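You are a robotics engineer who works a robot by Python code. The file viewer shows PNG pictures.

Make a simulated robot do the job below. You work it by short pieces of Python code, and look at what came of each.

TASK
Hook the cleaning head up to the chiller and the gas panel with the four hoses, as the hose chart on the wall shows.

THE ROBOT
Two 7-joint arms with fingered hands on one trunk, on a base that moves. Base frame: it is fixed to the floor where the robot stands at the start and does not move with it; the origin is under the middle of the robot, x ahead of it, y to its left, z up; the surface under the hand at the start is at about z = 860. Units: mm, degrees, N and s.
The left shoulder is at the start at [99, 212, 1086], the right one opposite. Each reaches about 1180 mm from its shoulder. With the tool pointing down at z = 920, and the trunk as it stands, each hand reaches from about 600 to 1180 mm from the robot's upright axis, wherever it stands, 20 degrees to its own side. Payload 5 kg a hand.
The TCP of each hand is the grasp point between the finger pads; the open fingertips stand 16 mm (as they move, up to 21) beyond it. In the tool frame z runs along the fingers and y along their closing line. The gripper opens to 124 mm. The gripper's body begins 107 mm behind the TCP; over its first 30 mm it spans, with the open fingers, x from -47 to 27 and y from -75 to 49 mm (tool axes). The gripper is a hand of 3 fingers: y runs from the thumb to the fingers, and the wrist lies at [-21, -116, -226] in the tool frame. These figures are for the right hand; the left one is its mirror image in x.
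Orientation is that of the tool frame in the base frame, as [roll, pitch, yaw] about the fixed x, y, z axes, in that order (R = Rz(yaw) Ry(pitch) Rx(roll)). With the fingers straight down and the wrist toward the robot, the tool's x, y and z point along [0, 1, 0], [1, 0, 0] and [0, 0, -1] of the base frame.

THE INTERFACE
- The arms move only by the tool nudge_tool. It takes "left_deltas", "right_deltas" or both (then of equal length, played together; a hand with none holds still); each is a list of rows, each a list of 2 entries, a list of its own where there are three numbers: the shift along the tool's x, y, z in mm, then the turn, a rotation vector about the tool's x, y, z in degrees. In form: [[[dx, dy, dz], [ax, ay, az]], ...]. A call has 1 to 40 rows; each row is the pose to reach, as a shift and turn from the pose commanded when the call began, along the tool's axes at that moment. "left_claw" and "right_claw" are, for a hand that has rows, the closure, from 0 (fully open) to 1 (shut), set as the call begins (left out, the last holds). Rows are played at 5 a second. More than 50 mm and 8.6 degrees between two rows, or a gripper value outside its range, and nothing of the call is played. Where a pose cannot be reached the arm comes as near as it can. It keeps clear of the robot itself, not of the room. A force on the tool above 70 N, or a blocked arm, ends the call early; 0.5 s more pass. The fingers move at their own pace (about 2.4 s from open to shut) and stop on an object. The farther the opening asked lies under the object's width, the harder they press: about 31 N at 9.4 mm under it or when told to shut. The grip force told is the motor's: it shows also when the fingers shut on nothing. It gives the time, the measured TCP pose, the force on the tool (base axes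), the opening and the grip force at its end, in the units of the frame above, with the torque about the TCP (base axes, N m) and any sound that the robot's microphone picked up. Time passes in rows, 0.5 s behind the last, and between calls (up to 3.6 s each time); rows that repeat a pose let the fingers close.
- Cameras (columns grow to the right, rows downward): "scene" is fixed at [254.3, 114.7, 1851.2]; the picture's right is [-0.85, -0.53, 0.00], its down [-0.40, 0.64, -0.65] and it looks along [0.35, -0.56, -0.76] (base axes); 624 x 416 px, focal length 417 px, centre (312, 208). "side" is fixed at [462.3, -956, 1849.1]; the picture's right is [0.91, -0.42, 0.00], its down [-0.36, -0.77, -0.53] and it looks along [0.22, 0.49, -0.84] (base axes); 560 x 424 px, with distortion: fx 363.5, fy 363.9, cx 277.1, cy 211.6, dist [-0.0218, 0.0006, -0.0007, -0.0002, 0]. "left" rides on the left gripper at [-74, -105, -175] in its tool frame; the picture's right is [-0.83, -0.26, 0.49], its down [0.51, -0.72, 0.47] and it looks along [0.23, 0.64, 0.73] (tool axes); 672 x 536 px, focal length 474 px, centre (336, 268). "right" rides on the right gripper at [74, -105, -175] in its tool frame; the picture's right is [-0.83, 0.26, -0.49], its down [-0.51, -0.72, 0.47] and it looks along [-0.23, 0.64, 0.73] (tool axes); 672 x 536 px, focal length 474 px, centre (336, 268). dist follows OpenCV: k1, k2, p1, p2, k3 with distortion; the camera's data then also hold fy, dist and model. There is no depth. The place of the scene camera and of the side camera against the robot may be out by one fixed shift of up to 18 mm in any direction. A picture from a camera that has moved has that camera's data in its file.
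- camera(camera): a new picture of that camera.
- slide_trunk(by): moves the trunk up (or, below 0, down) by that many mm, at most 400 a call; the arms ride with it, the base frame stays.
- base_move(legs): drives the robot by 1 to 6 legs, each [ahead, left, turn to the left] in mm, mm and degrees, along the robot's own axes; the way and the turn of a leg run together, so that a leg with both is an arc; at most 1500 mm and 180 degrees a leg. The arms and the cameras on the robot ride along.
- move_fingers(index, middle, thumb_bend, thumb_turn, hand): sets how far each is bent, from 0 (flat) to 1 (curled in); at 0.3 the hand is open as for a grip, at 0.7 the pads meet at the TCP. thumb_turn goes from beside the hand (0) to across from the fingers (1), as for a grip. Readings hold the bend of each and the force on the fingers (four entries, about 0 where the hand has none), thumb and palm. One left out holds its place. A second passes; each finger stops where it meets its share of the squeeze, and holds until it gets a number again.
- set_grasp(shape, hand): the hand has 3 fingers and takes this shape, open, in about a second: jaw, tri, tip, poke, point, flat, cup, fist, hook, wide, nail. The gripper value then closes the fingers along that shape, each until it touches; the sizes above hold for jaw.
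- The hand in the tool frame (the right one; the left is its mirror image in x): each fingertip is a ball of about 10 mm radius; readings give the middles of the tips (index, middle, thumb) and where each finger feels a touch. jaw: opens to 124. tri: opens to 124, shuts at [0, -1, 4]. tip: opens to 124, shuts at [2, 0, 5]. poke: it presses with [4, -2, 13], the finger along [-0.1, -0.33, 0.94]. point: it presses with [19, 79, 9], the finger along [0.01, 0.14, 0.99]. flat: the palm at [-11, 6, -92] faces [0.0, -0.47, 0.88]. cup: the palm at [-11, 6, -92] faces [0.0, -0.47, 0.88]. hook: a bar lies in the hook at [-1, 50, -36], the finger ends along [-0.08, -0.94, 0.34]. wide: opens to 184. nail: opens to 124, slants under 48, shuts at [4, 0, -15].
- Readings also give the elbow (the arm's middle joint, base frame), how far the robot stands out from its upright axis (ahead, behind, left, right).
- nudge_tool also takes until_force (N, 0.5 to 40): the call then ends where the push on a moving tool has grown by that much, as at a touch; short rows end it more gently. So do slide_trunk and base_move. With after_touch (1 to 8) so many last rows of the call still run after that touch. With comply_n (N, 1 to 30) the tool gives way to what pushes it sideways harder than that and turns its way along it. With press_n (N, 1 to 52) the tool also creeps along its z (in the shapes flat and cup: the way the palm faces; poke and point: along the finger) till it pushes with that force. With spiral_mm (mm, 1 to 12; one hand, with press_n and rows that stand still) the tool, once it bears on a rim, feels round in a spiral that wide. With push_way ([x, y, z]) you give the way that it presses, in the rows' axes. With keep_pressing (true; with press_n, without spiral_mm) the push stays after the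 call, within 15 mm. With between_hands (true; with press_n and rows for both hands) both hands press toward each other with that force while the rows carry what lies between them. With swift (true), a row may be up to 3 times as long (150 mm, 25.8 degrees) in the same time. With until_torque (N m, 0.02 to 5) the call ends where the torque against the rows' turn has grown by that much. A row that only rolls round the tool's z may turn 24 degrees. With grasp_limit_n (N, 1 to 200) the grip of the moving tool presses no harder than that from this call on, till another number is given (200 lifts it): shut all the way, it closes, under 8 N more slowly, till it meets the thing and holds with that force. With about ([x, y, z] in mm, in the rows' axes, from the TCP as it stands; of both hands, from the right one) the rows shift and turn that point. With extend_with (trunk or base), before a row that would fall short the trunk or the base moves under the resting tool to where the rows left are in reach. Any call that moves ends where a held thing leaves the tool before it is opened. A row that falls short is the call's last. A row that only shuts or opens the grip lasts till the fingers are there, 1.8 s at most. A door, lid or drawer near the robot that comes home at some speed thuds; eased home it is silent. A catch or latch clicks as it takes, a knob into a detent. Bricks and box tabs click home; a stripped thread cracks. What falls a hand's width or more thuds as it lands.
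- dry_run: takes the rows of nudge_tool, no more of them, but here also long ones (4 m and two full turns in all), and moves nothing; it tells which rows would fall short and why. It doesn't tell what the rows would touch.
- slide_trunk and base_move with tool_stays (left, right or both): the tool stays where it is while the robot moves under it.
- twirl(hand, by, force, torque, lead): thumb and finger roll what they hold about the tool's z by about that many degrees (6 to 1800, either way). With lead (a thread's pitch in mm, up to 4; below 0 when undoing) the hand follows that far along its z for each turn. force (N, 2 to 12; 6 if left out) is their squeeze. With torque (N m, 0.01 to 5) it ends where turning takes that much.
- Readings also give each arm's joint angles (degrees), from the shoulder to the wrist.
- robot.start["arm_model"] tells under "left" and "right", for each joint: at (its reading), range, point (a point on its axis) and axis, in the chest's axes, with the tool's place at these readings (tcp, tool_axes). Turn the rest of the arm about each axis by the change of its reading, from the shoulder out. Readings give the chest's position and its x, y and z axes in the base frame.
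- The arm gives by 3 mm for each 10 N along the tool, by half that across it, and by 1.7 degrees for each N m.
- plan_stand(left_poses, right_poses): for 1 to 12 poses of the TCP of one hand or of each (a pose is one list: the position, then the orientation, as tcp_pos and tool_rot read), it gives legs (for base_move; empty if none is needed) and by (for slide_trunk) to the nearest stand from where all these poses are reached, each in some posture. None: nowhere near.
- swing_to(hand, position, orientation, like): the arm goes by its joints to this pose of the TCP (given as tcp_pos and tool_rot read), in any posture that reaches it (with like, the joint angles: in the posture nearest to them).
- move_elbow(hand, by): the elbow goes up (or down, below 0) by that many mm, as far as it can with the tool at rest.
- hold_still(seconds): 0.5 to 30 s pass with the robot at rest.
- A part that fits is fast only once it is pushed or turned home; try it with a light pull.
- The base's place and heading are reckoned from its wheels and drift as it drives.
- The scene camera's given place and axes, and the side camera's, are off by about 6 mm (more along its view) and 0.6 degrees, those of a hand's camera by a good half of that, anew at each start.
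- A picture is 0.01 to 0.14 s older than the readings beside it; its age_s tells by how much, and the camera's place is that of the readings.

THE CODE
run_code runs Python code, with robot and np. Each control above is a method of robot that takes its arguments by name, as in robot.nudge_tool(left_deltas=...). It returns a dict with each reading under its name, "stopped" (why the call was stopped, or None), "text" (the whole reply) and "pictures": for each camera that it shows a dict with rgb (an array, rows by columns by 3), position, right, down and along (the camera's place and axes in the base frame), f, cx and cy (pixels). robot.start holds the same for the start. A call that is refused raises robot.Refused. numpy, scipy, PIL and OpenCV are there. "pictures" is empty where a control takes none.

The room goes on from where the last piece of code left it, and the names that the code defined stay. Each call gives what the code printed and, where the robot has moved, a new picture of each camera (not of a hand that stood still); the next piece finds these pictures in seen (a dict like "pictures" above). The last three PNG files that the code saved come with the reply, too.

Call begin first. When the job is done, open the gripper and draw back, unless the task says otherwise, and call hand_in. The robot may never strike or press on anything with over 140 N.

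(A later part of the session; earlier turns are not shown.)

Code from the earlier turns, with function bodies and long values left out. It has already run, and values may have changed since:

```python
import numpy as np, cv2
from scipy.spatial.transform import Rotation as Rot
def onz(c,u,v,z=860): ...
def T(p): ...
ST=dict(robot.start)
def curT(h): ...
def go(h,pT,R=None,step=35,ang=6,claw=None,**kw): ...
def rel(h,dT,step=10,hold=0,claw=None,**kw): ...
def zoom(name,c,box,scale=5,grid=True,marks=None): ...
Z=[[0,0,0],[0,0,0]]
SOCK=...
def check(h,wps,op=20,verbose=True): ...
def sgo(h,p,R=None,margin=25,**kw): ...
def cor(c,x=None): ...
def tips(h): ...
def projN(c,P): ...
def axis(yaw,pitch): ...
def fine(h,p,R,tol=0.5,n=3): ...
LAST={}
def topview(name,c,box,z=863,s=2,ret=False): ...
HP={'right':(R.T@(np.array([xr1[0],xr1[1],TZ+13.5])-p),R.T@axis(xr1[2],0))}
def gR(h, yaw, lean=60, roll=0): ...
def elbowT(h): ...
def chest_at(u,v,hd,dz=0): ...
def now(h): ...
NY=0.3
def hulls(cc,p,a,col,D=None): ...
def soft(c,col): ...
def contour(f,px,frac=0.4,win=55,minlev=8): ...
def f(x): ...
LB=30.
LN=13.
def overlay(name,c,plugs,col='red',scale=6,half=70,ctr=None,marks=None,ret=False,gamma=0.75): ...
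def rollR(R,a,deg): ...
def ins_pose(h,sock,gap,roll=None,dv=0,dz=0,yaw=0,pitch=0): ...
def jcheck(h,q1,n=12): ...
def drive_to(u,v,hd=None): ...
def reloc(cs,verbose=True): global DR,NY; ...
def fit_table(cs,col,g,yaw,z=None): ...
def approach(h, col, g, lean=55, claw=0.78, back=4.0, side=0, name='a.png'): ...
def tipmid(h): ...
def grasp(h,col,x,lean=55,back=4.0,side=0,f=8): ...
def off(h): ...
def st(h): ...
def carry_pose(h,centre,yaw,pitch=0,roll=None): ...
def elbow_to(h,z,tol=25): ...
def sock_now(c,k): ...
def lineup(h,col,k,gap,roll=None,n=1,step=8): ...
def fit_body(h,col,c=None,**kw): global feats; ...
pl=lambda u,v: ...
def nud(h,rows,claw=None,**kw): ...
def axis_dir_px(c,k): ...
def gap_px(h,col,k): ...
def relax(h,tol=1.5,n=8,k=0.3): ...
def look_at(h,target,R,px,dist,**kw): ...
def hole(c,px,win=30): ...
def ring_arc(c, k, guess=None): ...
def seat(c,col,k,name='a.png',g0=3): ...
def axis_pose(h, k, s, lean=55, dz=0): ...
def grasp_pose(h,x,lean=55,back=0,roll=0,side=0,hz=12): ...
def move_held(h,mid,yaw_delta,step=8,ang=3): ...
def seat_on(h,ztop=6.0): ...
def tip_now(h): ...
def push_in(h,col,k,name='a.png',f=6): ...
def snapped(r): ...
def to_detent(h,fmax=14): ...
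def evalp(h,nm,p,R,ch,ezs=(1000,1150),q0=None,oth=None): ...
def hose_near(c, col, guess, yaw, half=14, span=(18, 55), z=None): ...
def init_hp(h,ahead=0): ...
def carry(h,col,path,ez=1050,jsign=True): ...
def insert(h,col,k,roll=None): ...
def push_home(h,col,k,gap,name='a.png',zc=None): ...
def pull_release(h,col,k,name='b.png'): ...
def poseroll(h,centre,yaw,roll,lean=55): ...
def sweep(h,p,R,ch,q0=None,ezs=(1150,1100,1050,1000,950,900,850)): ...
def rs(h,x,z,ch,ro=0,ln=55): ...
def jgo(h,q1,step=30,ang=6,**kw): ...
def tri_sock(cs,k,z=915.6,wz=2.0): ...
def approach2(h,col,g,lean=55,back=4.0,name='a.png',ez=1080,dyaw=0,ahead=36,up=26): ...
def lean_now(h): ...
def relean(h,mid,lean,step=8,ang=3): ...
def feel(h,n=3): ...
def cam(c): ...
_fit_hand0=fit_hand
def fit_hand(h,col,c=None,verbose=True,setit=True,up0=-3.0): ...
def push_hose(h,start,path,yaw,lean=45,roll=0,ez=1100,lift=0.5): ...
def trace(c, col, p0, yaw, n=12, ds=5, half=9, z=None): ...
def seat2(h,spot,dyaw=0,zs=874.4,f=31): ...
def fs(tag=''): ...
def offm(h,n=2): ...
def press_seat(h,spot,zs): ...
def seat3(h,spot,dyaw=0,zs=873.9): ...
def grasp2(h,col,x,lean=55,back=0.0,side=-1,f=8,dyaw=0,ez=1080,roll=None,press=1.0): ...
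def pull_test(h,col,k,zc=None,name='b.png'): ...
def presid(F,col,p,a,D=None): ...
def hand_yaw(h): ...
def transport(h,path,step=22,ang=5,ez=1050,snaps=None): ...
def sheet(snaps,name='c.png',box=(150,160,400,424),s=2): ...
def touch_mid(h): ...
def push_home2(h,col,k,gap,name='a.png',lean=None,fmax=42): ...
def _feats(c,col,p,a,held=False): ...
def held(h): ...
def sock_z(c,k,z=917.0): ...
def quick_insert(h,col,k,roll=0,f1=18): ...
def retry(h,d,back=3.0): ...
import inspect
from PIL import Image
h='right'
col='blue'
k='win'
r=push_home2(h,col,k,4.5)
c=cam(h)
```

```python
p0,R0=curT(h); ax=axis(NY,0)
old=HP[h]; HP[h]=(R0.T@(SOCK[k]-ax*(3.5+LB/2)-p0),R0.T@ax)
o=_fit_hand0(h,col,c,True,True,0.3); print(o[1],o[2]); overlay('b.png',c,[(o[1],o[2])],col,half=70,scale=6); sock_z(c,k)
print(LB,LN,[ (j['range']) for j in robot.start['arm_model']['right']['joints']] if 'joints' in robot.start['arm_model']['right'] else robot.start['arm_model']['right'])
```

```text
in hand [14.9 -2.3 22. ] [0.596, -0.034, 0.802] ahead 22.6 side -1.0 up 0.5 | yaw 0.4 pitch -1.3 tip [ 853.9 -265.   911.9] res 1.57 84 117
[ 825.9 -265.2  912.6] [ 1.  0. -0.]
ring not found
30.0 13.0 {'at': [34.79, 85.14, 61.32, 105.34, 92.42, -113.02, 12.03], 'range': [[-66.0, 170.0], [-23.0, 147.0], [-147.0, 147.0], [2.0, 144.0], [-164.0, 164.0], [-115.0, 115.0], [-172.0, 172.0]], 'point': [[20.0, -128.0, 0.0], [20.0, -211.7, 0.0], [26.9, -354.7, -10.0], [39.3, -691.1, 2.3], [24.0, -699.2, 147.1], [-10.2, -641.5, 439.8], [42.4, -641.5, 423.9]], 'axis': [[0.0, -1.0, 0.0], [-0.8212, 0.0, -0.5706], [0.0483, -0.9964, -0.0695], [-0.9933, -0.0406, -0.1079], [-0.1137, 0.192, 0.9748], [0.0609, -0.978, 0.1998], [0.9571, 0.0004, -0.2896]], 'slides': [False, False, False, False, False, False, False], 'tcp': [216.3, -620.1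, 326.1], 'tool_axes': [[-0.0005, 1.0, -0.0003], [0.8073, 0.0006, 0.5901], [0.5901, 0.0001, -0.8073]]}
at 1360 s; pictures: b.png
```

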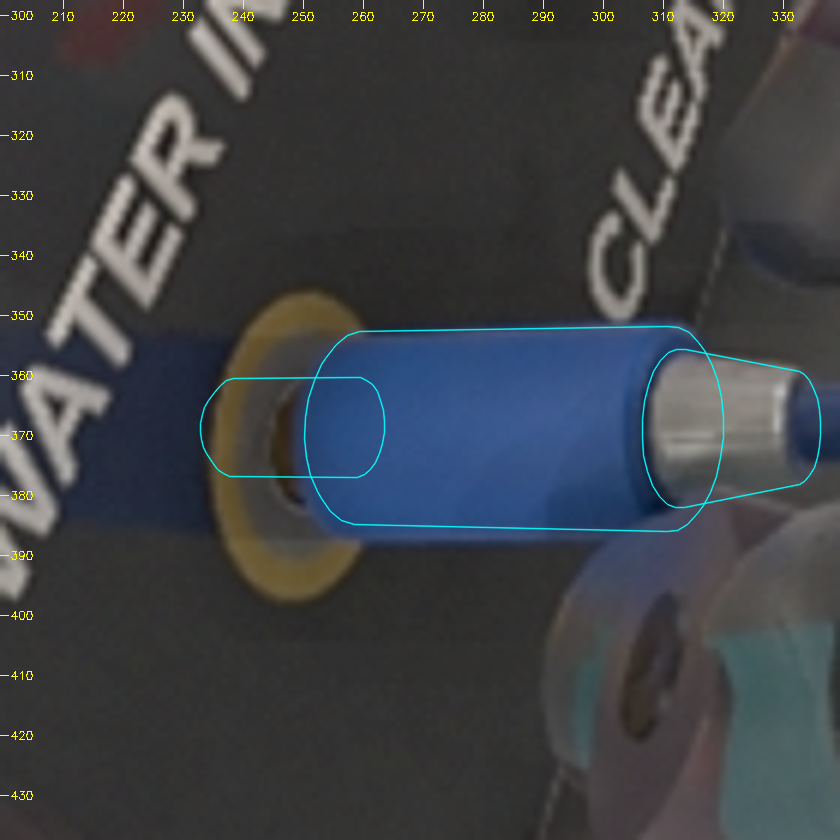

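```python
HP[h]=old
cc=cor(c); print(projN(cc,[SOCK[k]]), T(onz(cc,248.2,371.5,916.7)), T(onz(cc,333,368,916.7)))
def push_pose(h,mid,lean,dyaw):
    # hand with level tips, closing line square to the plug axis turned by dyaw
    p0,R0=curT(h); ft=np.array(ST[h+'_fingertips']); m=(ft[0]+ft[2])/2
    d=R0@(ft[2]-ft[0]); d/=np.linalg.norm(d); want=np.cross([0,0,1],axis(NY+dyaw,0))
    Q=Rot.align_vectors([want],[d])[0].as_matrix(); R=Q@R0
    z=R[:,2]; a=axis(NY+dyaw,0); l=np.degrees(np.arctan2(z@a,-z[2]))
    R=Rot.from_rotvec(want*(l-lean),degrees=True).as_matrix()@R
    return np.array(mid,float)-R@m,R
pw,Rw=push_pose(h,[800,-260,917],62,-5); z=Rw[:,2]; print(z,np.degrees(np.arctan2(z[0],-z[2])))
check(h,[(pw,Rw)],op=22)
```

```text
[[246.7 374.2]] [ 842.9 -260.8  916.7] [ 798.6 -263.7  916.7]
[ 0.9 -0.1 -0.5] 61.81739491954076
[ 795.7 -259.9  918.1] ikerr 0.0 q [ 97.   0. -82.  69.  -0. -96. 167.] [(25, 'f', 'head'), (42, 'f', 'cap'), (46, 'f', 'table')]
at 1360 s; pictures: none, as the robot has not moved
```

```python
pw,Rw=push_pose(h,[800,-261,916.8],60,-4)
go(h,pw,Rw,step=3,ang=2); print(fine(h,pw,Rw,tol=.7,n=2))
nud(h,[Z]*6,claw=1.0,grasp_limit_n=31); st(h); print(tips(h)[[0,2]])
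def push_steps(h,n=14,fmax=40,kl=0.05):
    ax=axis(NY,0); sn=0
    for i in range(n):
        F=T(ST[h+'_contact_force'])
        r=rel(h,ax*2.2+np.array([0,F[1],F[2]])*kl,step=1.1,hold=0); st(h); t=tips(h); print('      ',t[0],t[2])
        F=T(ST[h+'_contact_force']); o=off(h)
        if snapped(r) or sn: sn+=1; print('SNAP')
        if (sn and F@ax<-12) or sn>2 or F@ax<-fmax or o is None or max(np.abs(o))>6: break
    relax(h,2,7); return sn>0
sn=push_steps(h); print(sn)
c=cam(h); zoom('a.png',c,(225,320,385,420),7)
```

```text
[ 0.3 -0.3 -0.2]
mid [ 801.  -262.3  917.5] F [-1.   0.8  0.2] off [-2.3, -1.1] w 2.8 gf 14.0 10.4 11.3
[[ 801.4 -273.5  918.5]
 [ 800.5 -251.   916.6]]
mid [ 799.9 -262.9  915.7] F [-5.8  0.4  0.7] off [-0.4, -0.1] w 1.8 gf 29.4 16.0 16.6
       [ 800.3 -273.9  916.5] [ 799.5 -251.8  914.8]
mid [ 799.5 -262.6  917. ] F [-7.5  1.5  1.6] off [-3.1, -2.1] w 0.5 gf 31.4 21.7 21.8
       [ 800.8 -273.1  918.4] [ 798.1 -252.1  915.6]
mid [ 803.2 -259.4  920.4] F [-9.   1.9  1.9] off [-8.1, -1.6] w 0.0 gf 15.0 16.6 14.2
       [ 805.8 -267.1  924.7] [ 800.6 -251.6  916. ]
relaxed [ 0.8 -0.2  1.8]
False
at 1370 s; pictures: scene, right, side, a.png
```

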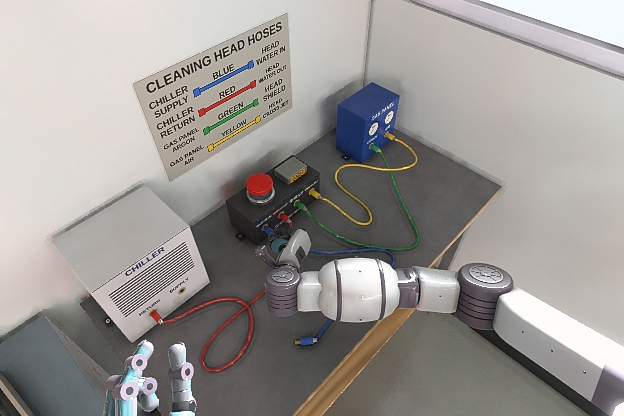

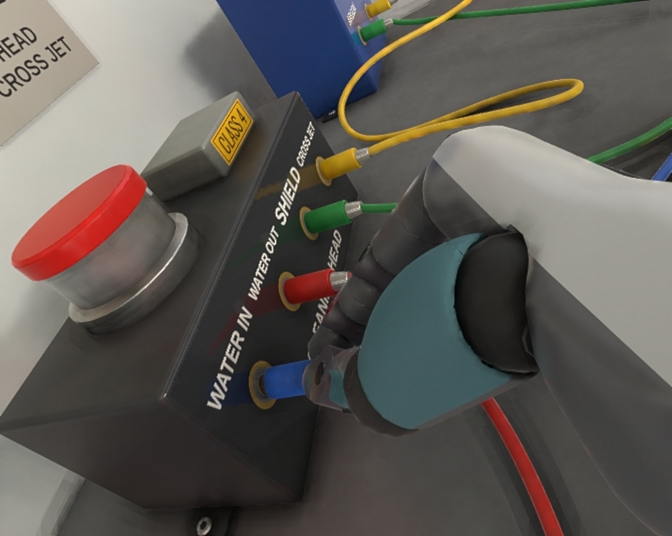

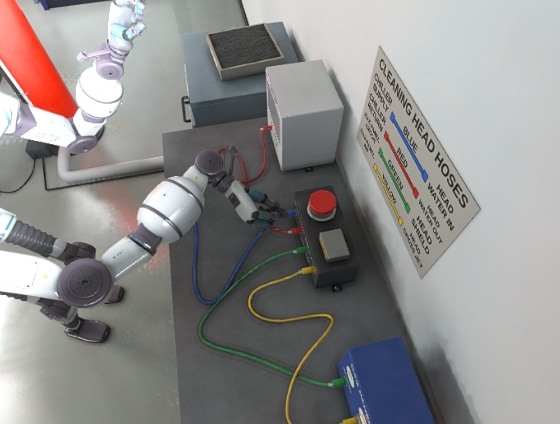

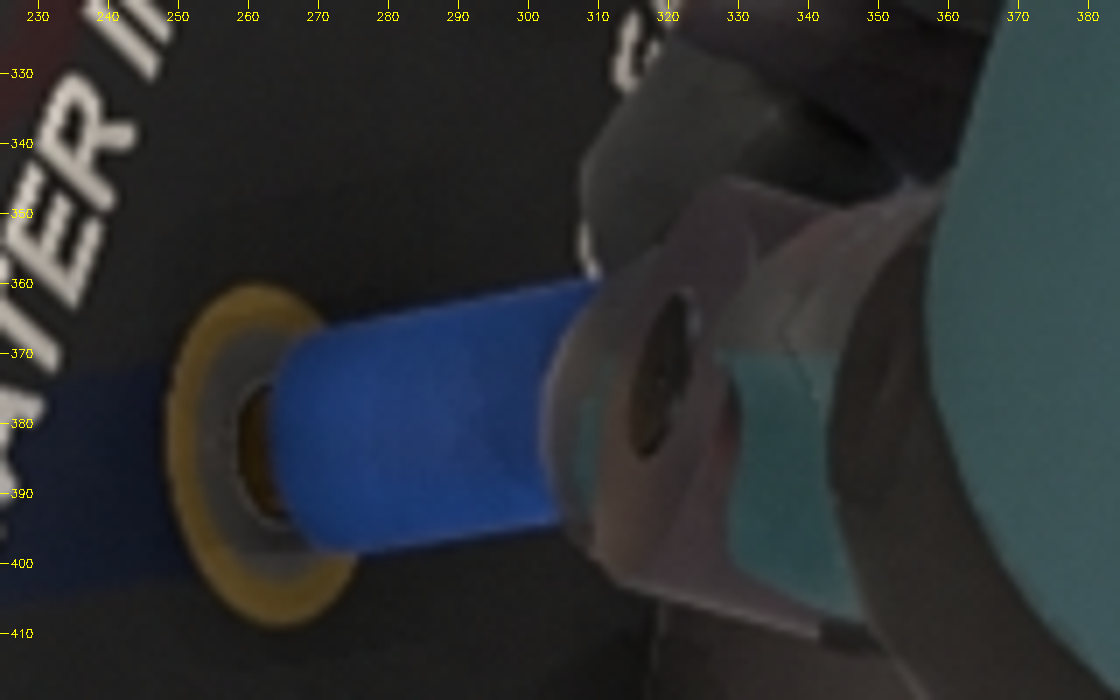

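```python
nud(h,[Z]*5,claw=0.82,grasp_limit_n=31)
pw,Rw=push_pose(h,[800.5,-261.3,914.8],56,-4)
go(h,pw,Rw,step=3,ang=2); print(fine(h,pw,Rw,tol=.7,n=2)); print(tips(h)[[0,2]])
c=cam(h); zoom('a.png',c,(225,320,385,420),7)
nud(h,[Z]*9,claw=1.0,grasp_limit_n=31); st(h); print(tips(h)[[0,2]]); print(offm(h,3))
```

```text
[ 0.7 -0.6  1.7]
[[ 799.8 -283.8  916.5]
 [ 802.6 -240.   916.5]]
mid [ 801.2 -258.9  917.3] F [-1.5 -0.6  3.1] off [-2.1, -2.0] w 1.6 gf 31.1 22.0 19.9
[[ 802.2 -269.8  918.2]
 [ 800.1 -248.1  916.3]]
-2.783333333333333
at 1377 s; pictures: scene, right, side, a.png
```

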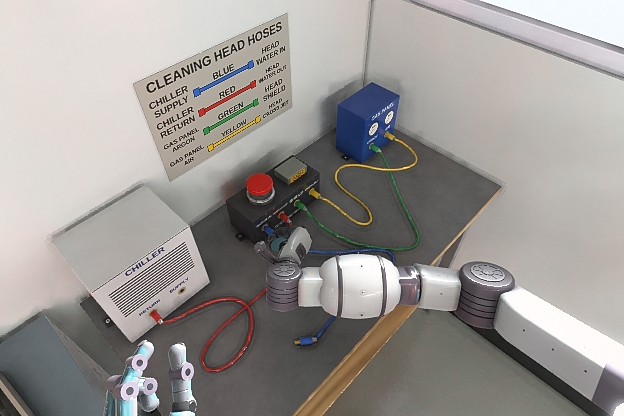

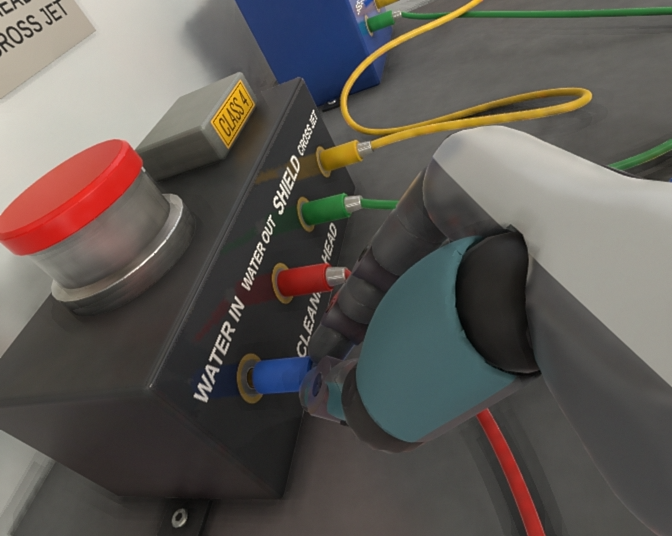

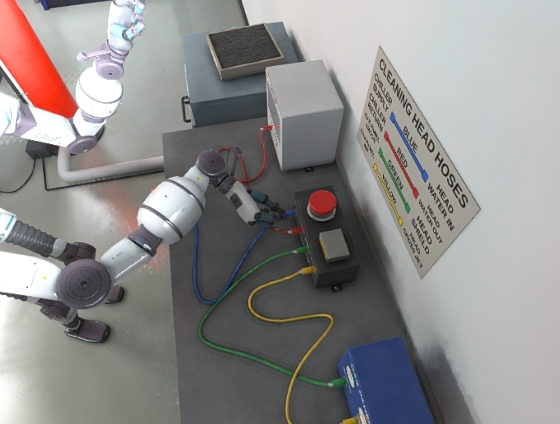

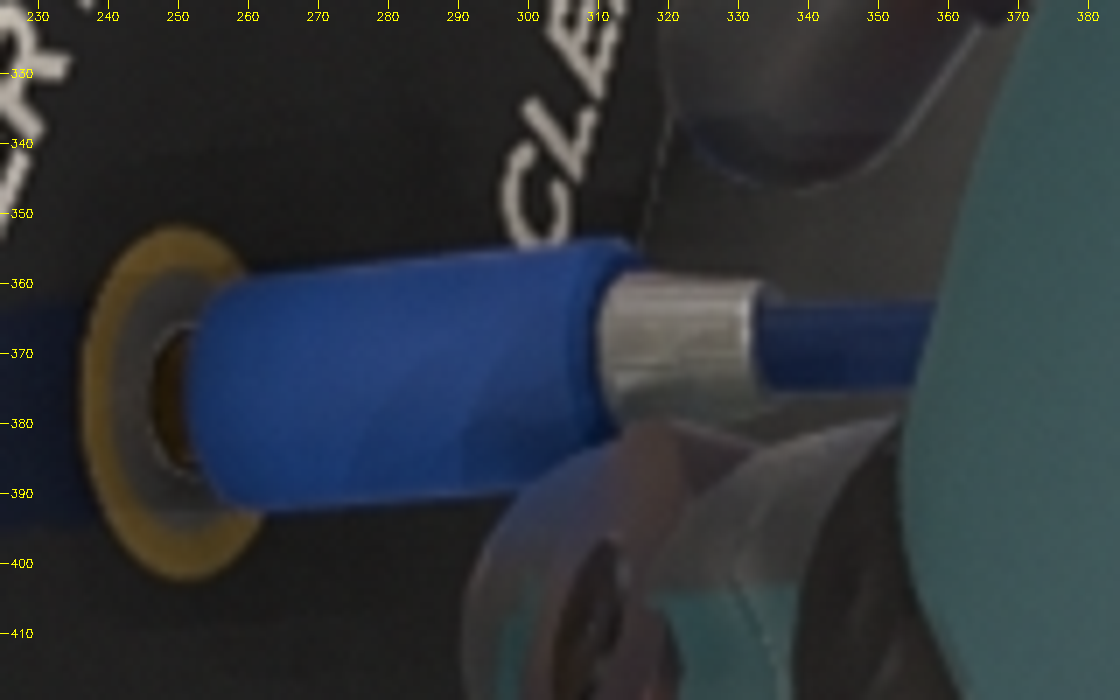

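```python
def regrip(h,tgt):
    nud(h,[Z]*4,claw=0.86,grasp_limit_n=31)
    for i in range(4):
        e=np.array(tgt,float)-tipmid(h)
        if abs(e[2])<0.5 and np.linalg.norm(e)<1.3: break
        rel(h,e*(1.0 if i==0 else 1.2),step=3,hold=1)
    print('open mid',tipmid(h))
    nud(h,[Z]*8,claw=1.0,grasp_limit_n=31); st(h); o=offm(h,3); print(tips(h)[[0,2]],o); return o
o=regrip(h,[800.8,-260.6,914.3])
if o is not None and -0.6<o<1.3:
    sn=push_steps(h); print(sn)
c=cam(h); zoom('a.png',c,(225,320,385,420),7)
```

```text
open mid [ 801.2 -259.5  914.7]
mid [ 802.7 -260.2  916.7] F [-2.6  0.8  0.7] off [-3.7, -1.3] w 3.3 gf 14.2 9.9 10.7
[[ 802.9 -271.8  918.1]
 [ 802.5 -248.6  915.2]] -2.3
at 1383 s; pictures: scene, side, a.png
```

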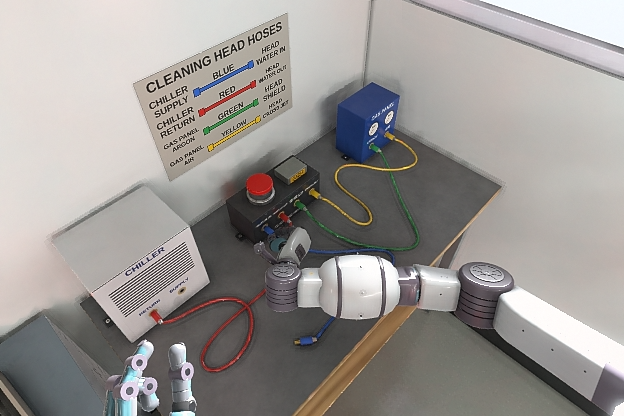

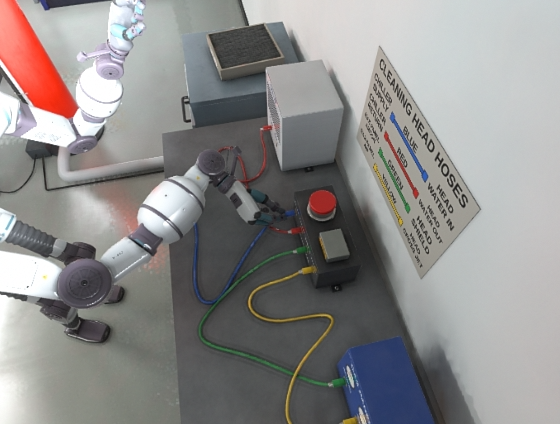

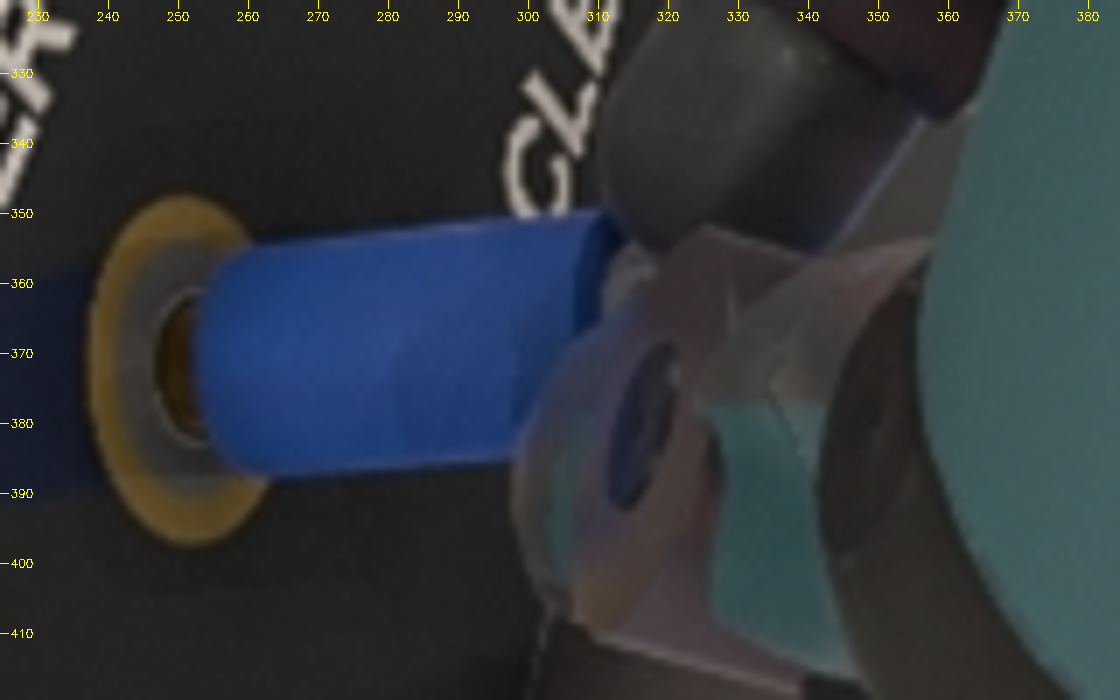

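```python
pw,Rw=push_pose(h,[801.8,-260.4,913.9],55,-3); print(ST[h+'_fingertips'],pw-curT(h)[0]); check(h,[(pw,Rw)],op=15)
nud(h,[Z]*4,claw=0.86,grasp_limit_n=31)
go(h,pw,Rw,step=2,ang=2); 
for i in range(3):
    e=fine(h,pw,Rw,tol=.5,n=1)
    if abs(e[2])<0.6: break
print(e)
nud(h,[Z]*8,claw=1.0,grasp_limit_n=31); st(h); o=offm(h,3); print(tips(h)[[0,2]],o)
if o is not None and -0.7<o<1.4:
    sn=push_steps(h); print(sn)
c=cam(h); zoom('a.png',c,(225,320,385,420),7)
```

```text
[[4.5, 12.2, 5.3], [-11.5, -3.2, -71.9], [0.4, -10.9, 4.7]] [-0.8  0.  -2.6]
[ 796.5 -259.   914.9] ikerr 0.0 q [ 95.  -0. -74.  69.   3. -96. 161.] [(24, 'f', 'head'), (40, 'f', 'table'), (41, 'f', 'cap')]
[-1.3  0.8  0.5]
mid [ 798.8 -259.2  914.5] F [0.1 0.6 0.6] off [-0.9, -1.4] w 3.1 gf 30.8 21.8 21.7
[[ 798.6 -270.   913.7]
 [ 799.  -248.5  915.2]] -1.0666666666666667
at 1390 s; pictures: scene, right, side, a.png
```

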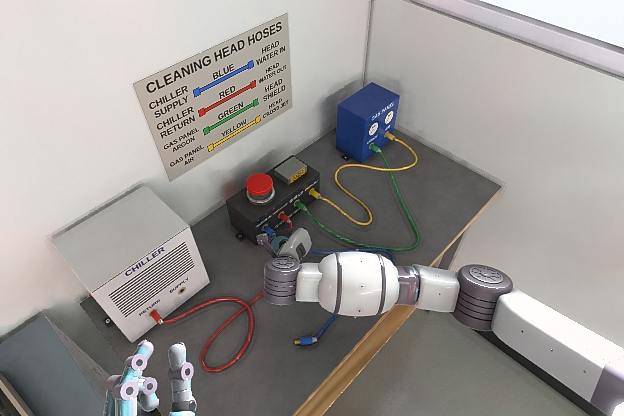

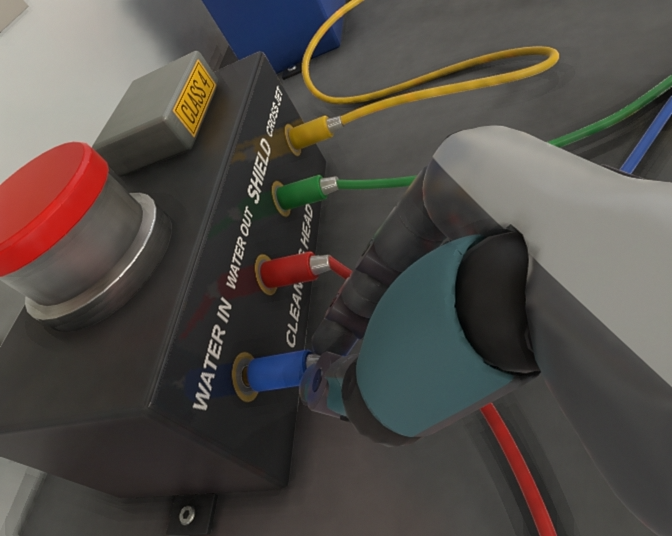

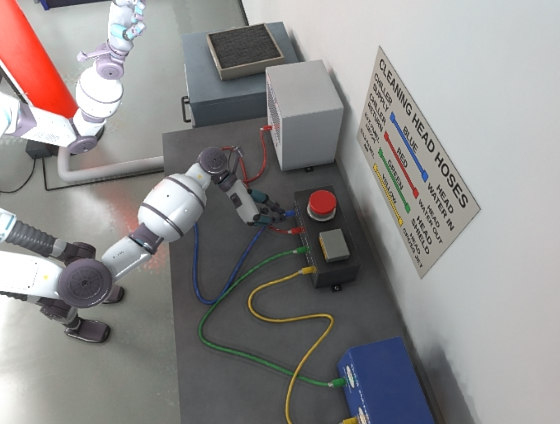

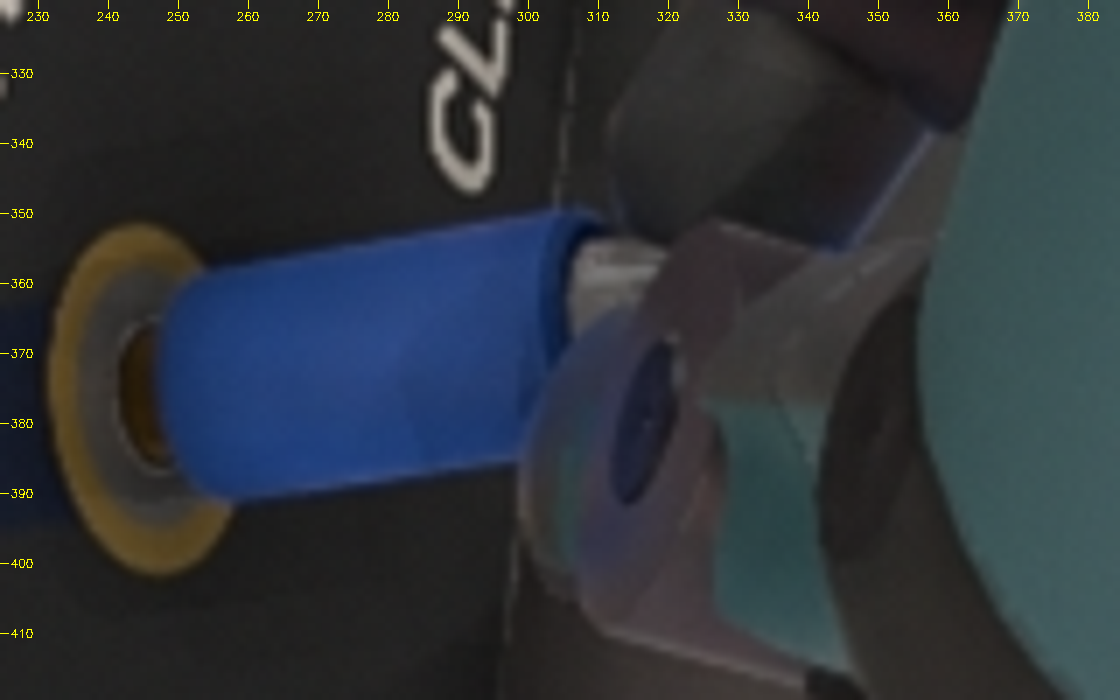

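```python
def cmid(h):
    t=LAST.get(h+'_touch'); p,R=curT(h)
    if not t or not t[0] or not t[2]: return None
    return p+R@((np.array(t[0])+np.array(t[2]))/2)
def push_axis(h,v,z,n=16,fmax=42,g=0.5):
    ax=axis(NY,0); sn=0
    for i in range(n):
        m=cmid(h)
        if m is None: break
        e=np.clip(np.array([0,v-m[1],z-m[2]])*g,-1,1)
        r=rel(h,ax*(2.2 if i>1 else 0.8)+e,step=1.1,hold=0); st(h); t=tips(h); print('      ',cmid(h),t[0],t[2])
        F=T(ST[h+'_contact_force']); o=off(h)
        if snapped(r) or sn: sn+=1; print('SNAP')
        if (sn and F@ax<-12) or sn>2 or F@ax<-fmax or o is None or max(np.abs(o))>5: break
    relax(h,2,7); return sn>0
print(cmid(h))
sn=push_axis(h,-260.3,916.0); print(sn)
c=cam(h); zoom('a.png',c,(225,320,385,420),7)
```

```text
[ 800.9 -260.1  913.4]
mid [ 799.7 -260.   915. ] F [-1.1  1.4 -0.5] off [-0.8, -1.4] w 3.1 gf 30.6 21.7 22.0
       [ 801.3 -261.2  913.9] [ 799.5 -270.8  914.2] [ 799.9 -249.3  915.7]
mid [ 798.9 -261.   916.1] F [-2.7  0.7 -0.8] off [-1.7, -3.0] w 3.1 gf 30.4 22.0 22.3
       [ 799.8 -261.8  913.7] [ 798.7 -271.8  915.3] [ 799.1 -250.3  916.8]
mid [ 799.9 -260.8  918. ] F [-8.6 -0.  -0.1] off [-2.3, -2.6] w 3.1 gf 30.8 23.5 22.5
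       [ 801.7 -261.1  915.5] [ 799.9 -271.7  917.9] [ 799.9 -249.8  918.2]
mid [ 800.1 -260.3  919. ] F [-10.5  -0.3  -0.1] off [-1.4, -2.3] w 3.1 gf 31.2 24.1 22.9
       [ 801.5 -260.9  917.1] [ 800.1 -271.2  918.8] [ 800.1 -249.4  919.1]
mid [ 800.9 -259.9  918.3] F [-12.4  -1.4   0.8] off [-1.8, -0.7] w 3.1 gf 30.9 25.6 23.5
       [ 801.8 -260.4  917.1] [ 801.3 -271.   919.3] [ 800.5 -248.8  917.4]
mid [ 802.2 -260.5  916.6] F [-12.6  -2.    1.2] off [-2.1, -1.6] w 2.7 gf 30.8 26.4 21.6
       [ 803.8 -262.3  914.8] [ 804.1 -270.8  918. ] [ 800.3 -250.2  915.2]
mid [ 806.6 -259.3  917.9] F [-13.6  -2.    2.4] off [-2.5, -1.7] w 3.5 gf 4.2 15.1 6.9
       [ 808.2 -261.5  915.8] [ 807.8 -270.6  919.2] [ 805.5 -247.9  916.7]
  >> heard: snap
mid [ 807.6 -258.7  918.7] F [-12.7  -0.8   1.1] off [-2.8, -3.5] w 3.5 gf 4.9 11.9 4.6
       [ 811.8 -259.4  915.6] [ 808.6 -269.9  919.1] [ 806.5 -247.4  918.4]
SNAP
relaxed [ 0.2 -0.1  1. ]
True
at 1399 s; pictures: scene, right, side, a.png
```

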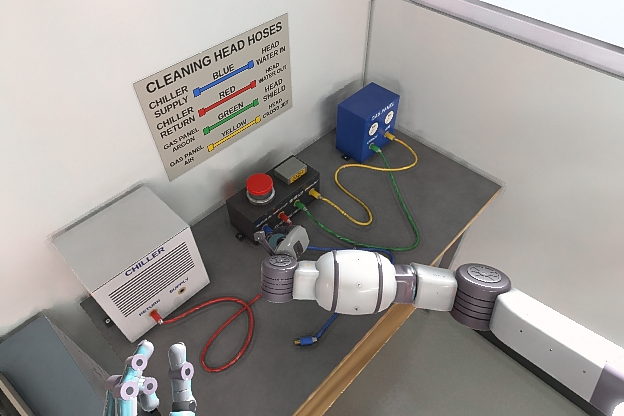

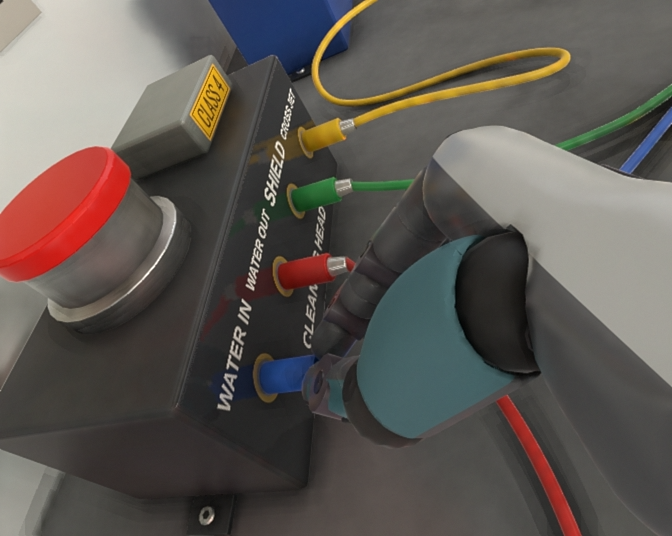

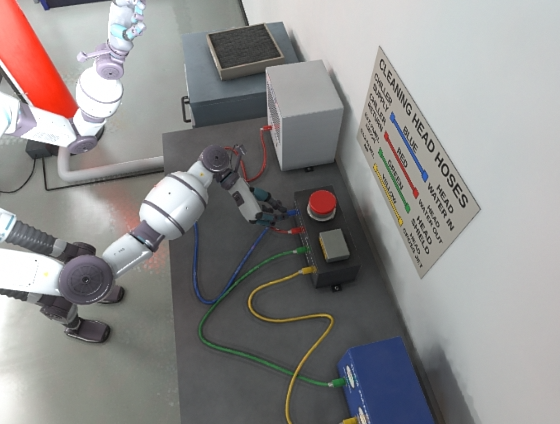

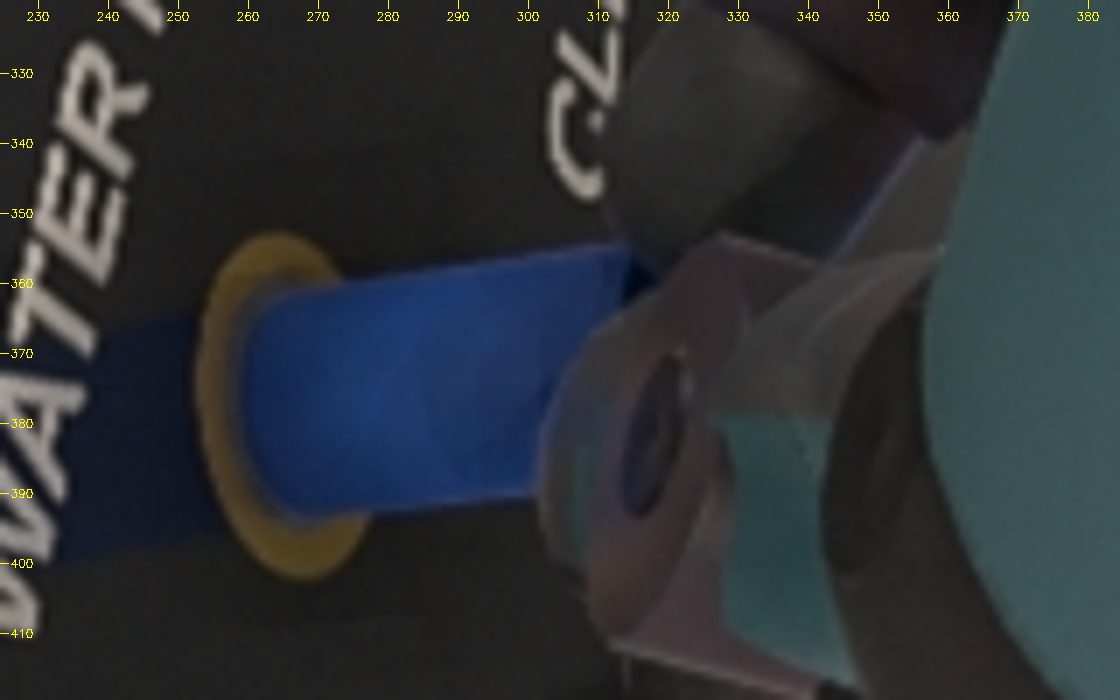

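```python
SOCK[k]=np.array([843.0,-260.0,916.3])
pull_test(h,col,k,915.5)
c=cam(h); Image.fromarray(c['rgb']).save('a.png'); print(now(h))
```

```text
mid [ 820.4 -259.7  915.9] F [ 1.5 -1.3  0.3] off [0.1, -0.5] w 11.0 gf 19.4 18.8 17.5
relaxed [ 1.5 -1.3  0.3]
mid [ 819.8 -258.9  915.9] F [ 6.1 -1.1  0.5] off [-0.0, -1.0] w 9.5 gf 20.3 18.6 17.3
moved [-0.6  0.7 -0.1]
relaxed [ 0.4 -0.5  0.6]
[(14, 'f', 'head'), (31, 'f', 'cap'), (81, 'p', 'head')]
at 1412 s; pictures: scene, right, side, b.png, a.png
```

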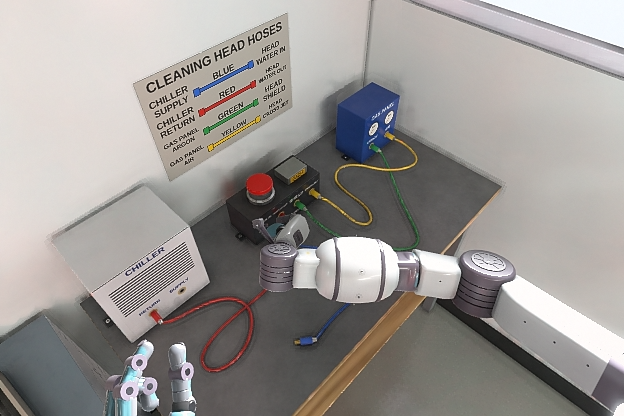

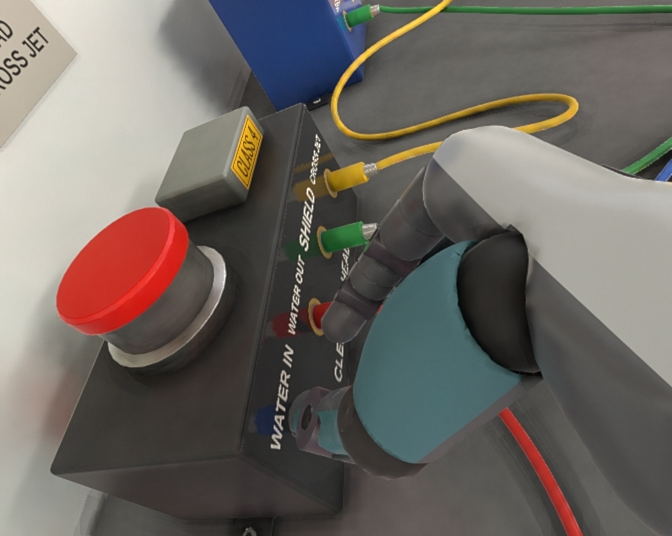

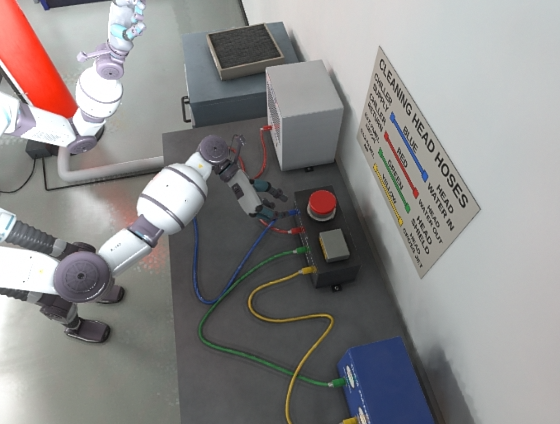

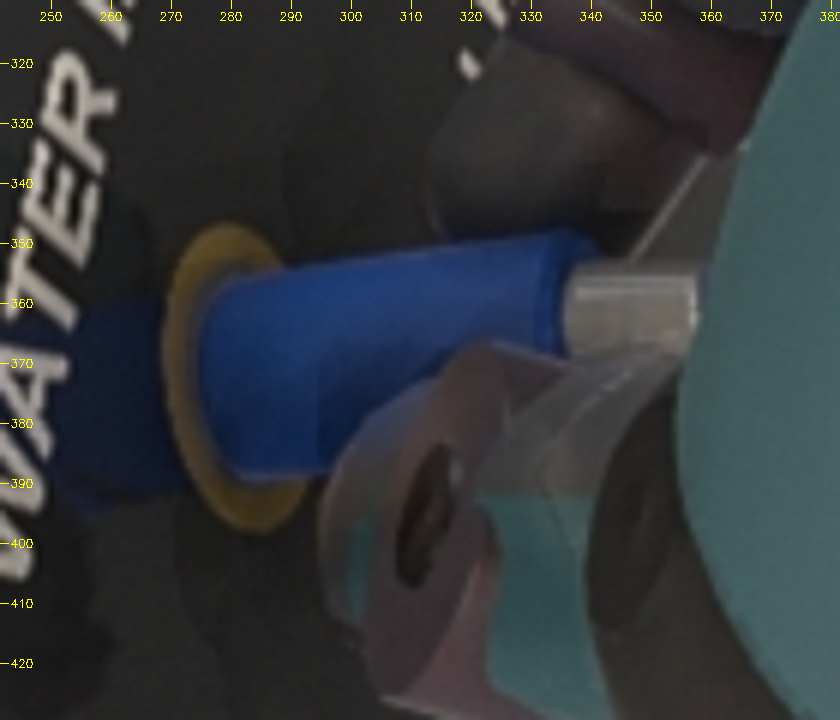

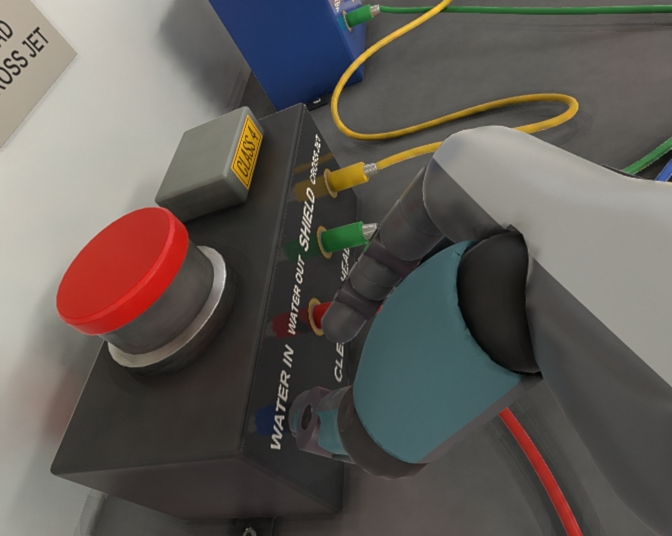

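```python
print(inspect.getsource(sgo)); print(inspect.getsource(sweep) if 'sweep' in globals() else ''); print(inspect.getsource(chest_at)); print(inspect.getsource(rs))
p0,R0=curT(h)
print(check(h,[(p0+[-50,0,40],R0)],op=27))
rel(h,[-50,0,40],step=15)
sgo(h,[680,-260,1060],gR(h,50,50),margin=10); print(now(h),ST[h+'_joint angles'],elbowT(h))
cs=cam('side'); cc_=cam('scene')
topview('b.png',cc_,(430,900,-520,230),s=1.6)
topview('c.png',cs,(430,900,-520,230),s=1.6)
```

```text
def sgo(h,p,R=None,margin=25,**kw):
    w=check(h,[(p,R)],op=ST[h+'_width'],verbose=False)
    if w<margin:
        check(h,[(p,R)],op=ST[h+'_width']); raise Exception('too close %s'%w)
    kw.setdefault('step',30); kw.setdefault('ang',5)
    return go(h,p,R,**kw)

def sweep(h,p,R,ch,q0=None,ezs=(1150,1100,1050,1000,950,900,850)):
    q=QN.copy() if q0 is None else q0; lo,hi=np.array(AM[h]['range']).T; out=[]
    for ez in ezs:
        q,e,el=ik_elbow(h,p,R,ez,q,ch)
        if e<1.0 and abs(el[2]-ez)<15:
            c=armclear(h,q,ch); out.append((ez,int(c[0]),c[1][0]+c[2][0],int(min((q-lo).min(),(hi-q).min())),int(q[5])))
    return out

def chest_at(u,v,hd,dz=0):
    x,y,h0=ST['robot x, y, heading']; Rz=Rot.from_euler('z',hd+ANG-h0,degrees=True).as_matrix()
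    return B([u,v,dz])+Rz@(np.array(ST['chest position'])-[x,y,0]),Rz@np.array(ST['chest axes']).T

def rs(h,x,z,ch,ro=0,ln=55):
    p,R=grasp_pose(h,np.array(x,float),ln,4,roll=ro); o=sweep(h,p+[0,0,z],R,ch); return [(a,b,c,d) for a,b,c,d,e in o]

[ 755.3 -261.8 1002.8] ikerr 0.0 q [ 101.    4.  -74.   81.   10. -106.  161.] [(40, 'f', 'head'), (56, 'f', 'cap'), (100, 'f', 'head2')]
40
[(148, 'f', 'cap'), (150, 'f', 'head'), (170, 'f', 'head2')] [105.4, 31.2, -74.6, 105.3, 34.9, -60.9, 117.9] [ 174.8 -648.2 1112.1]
at 1416 s; pictures: scene, right, side, b.png, c.png
```

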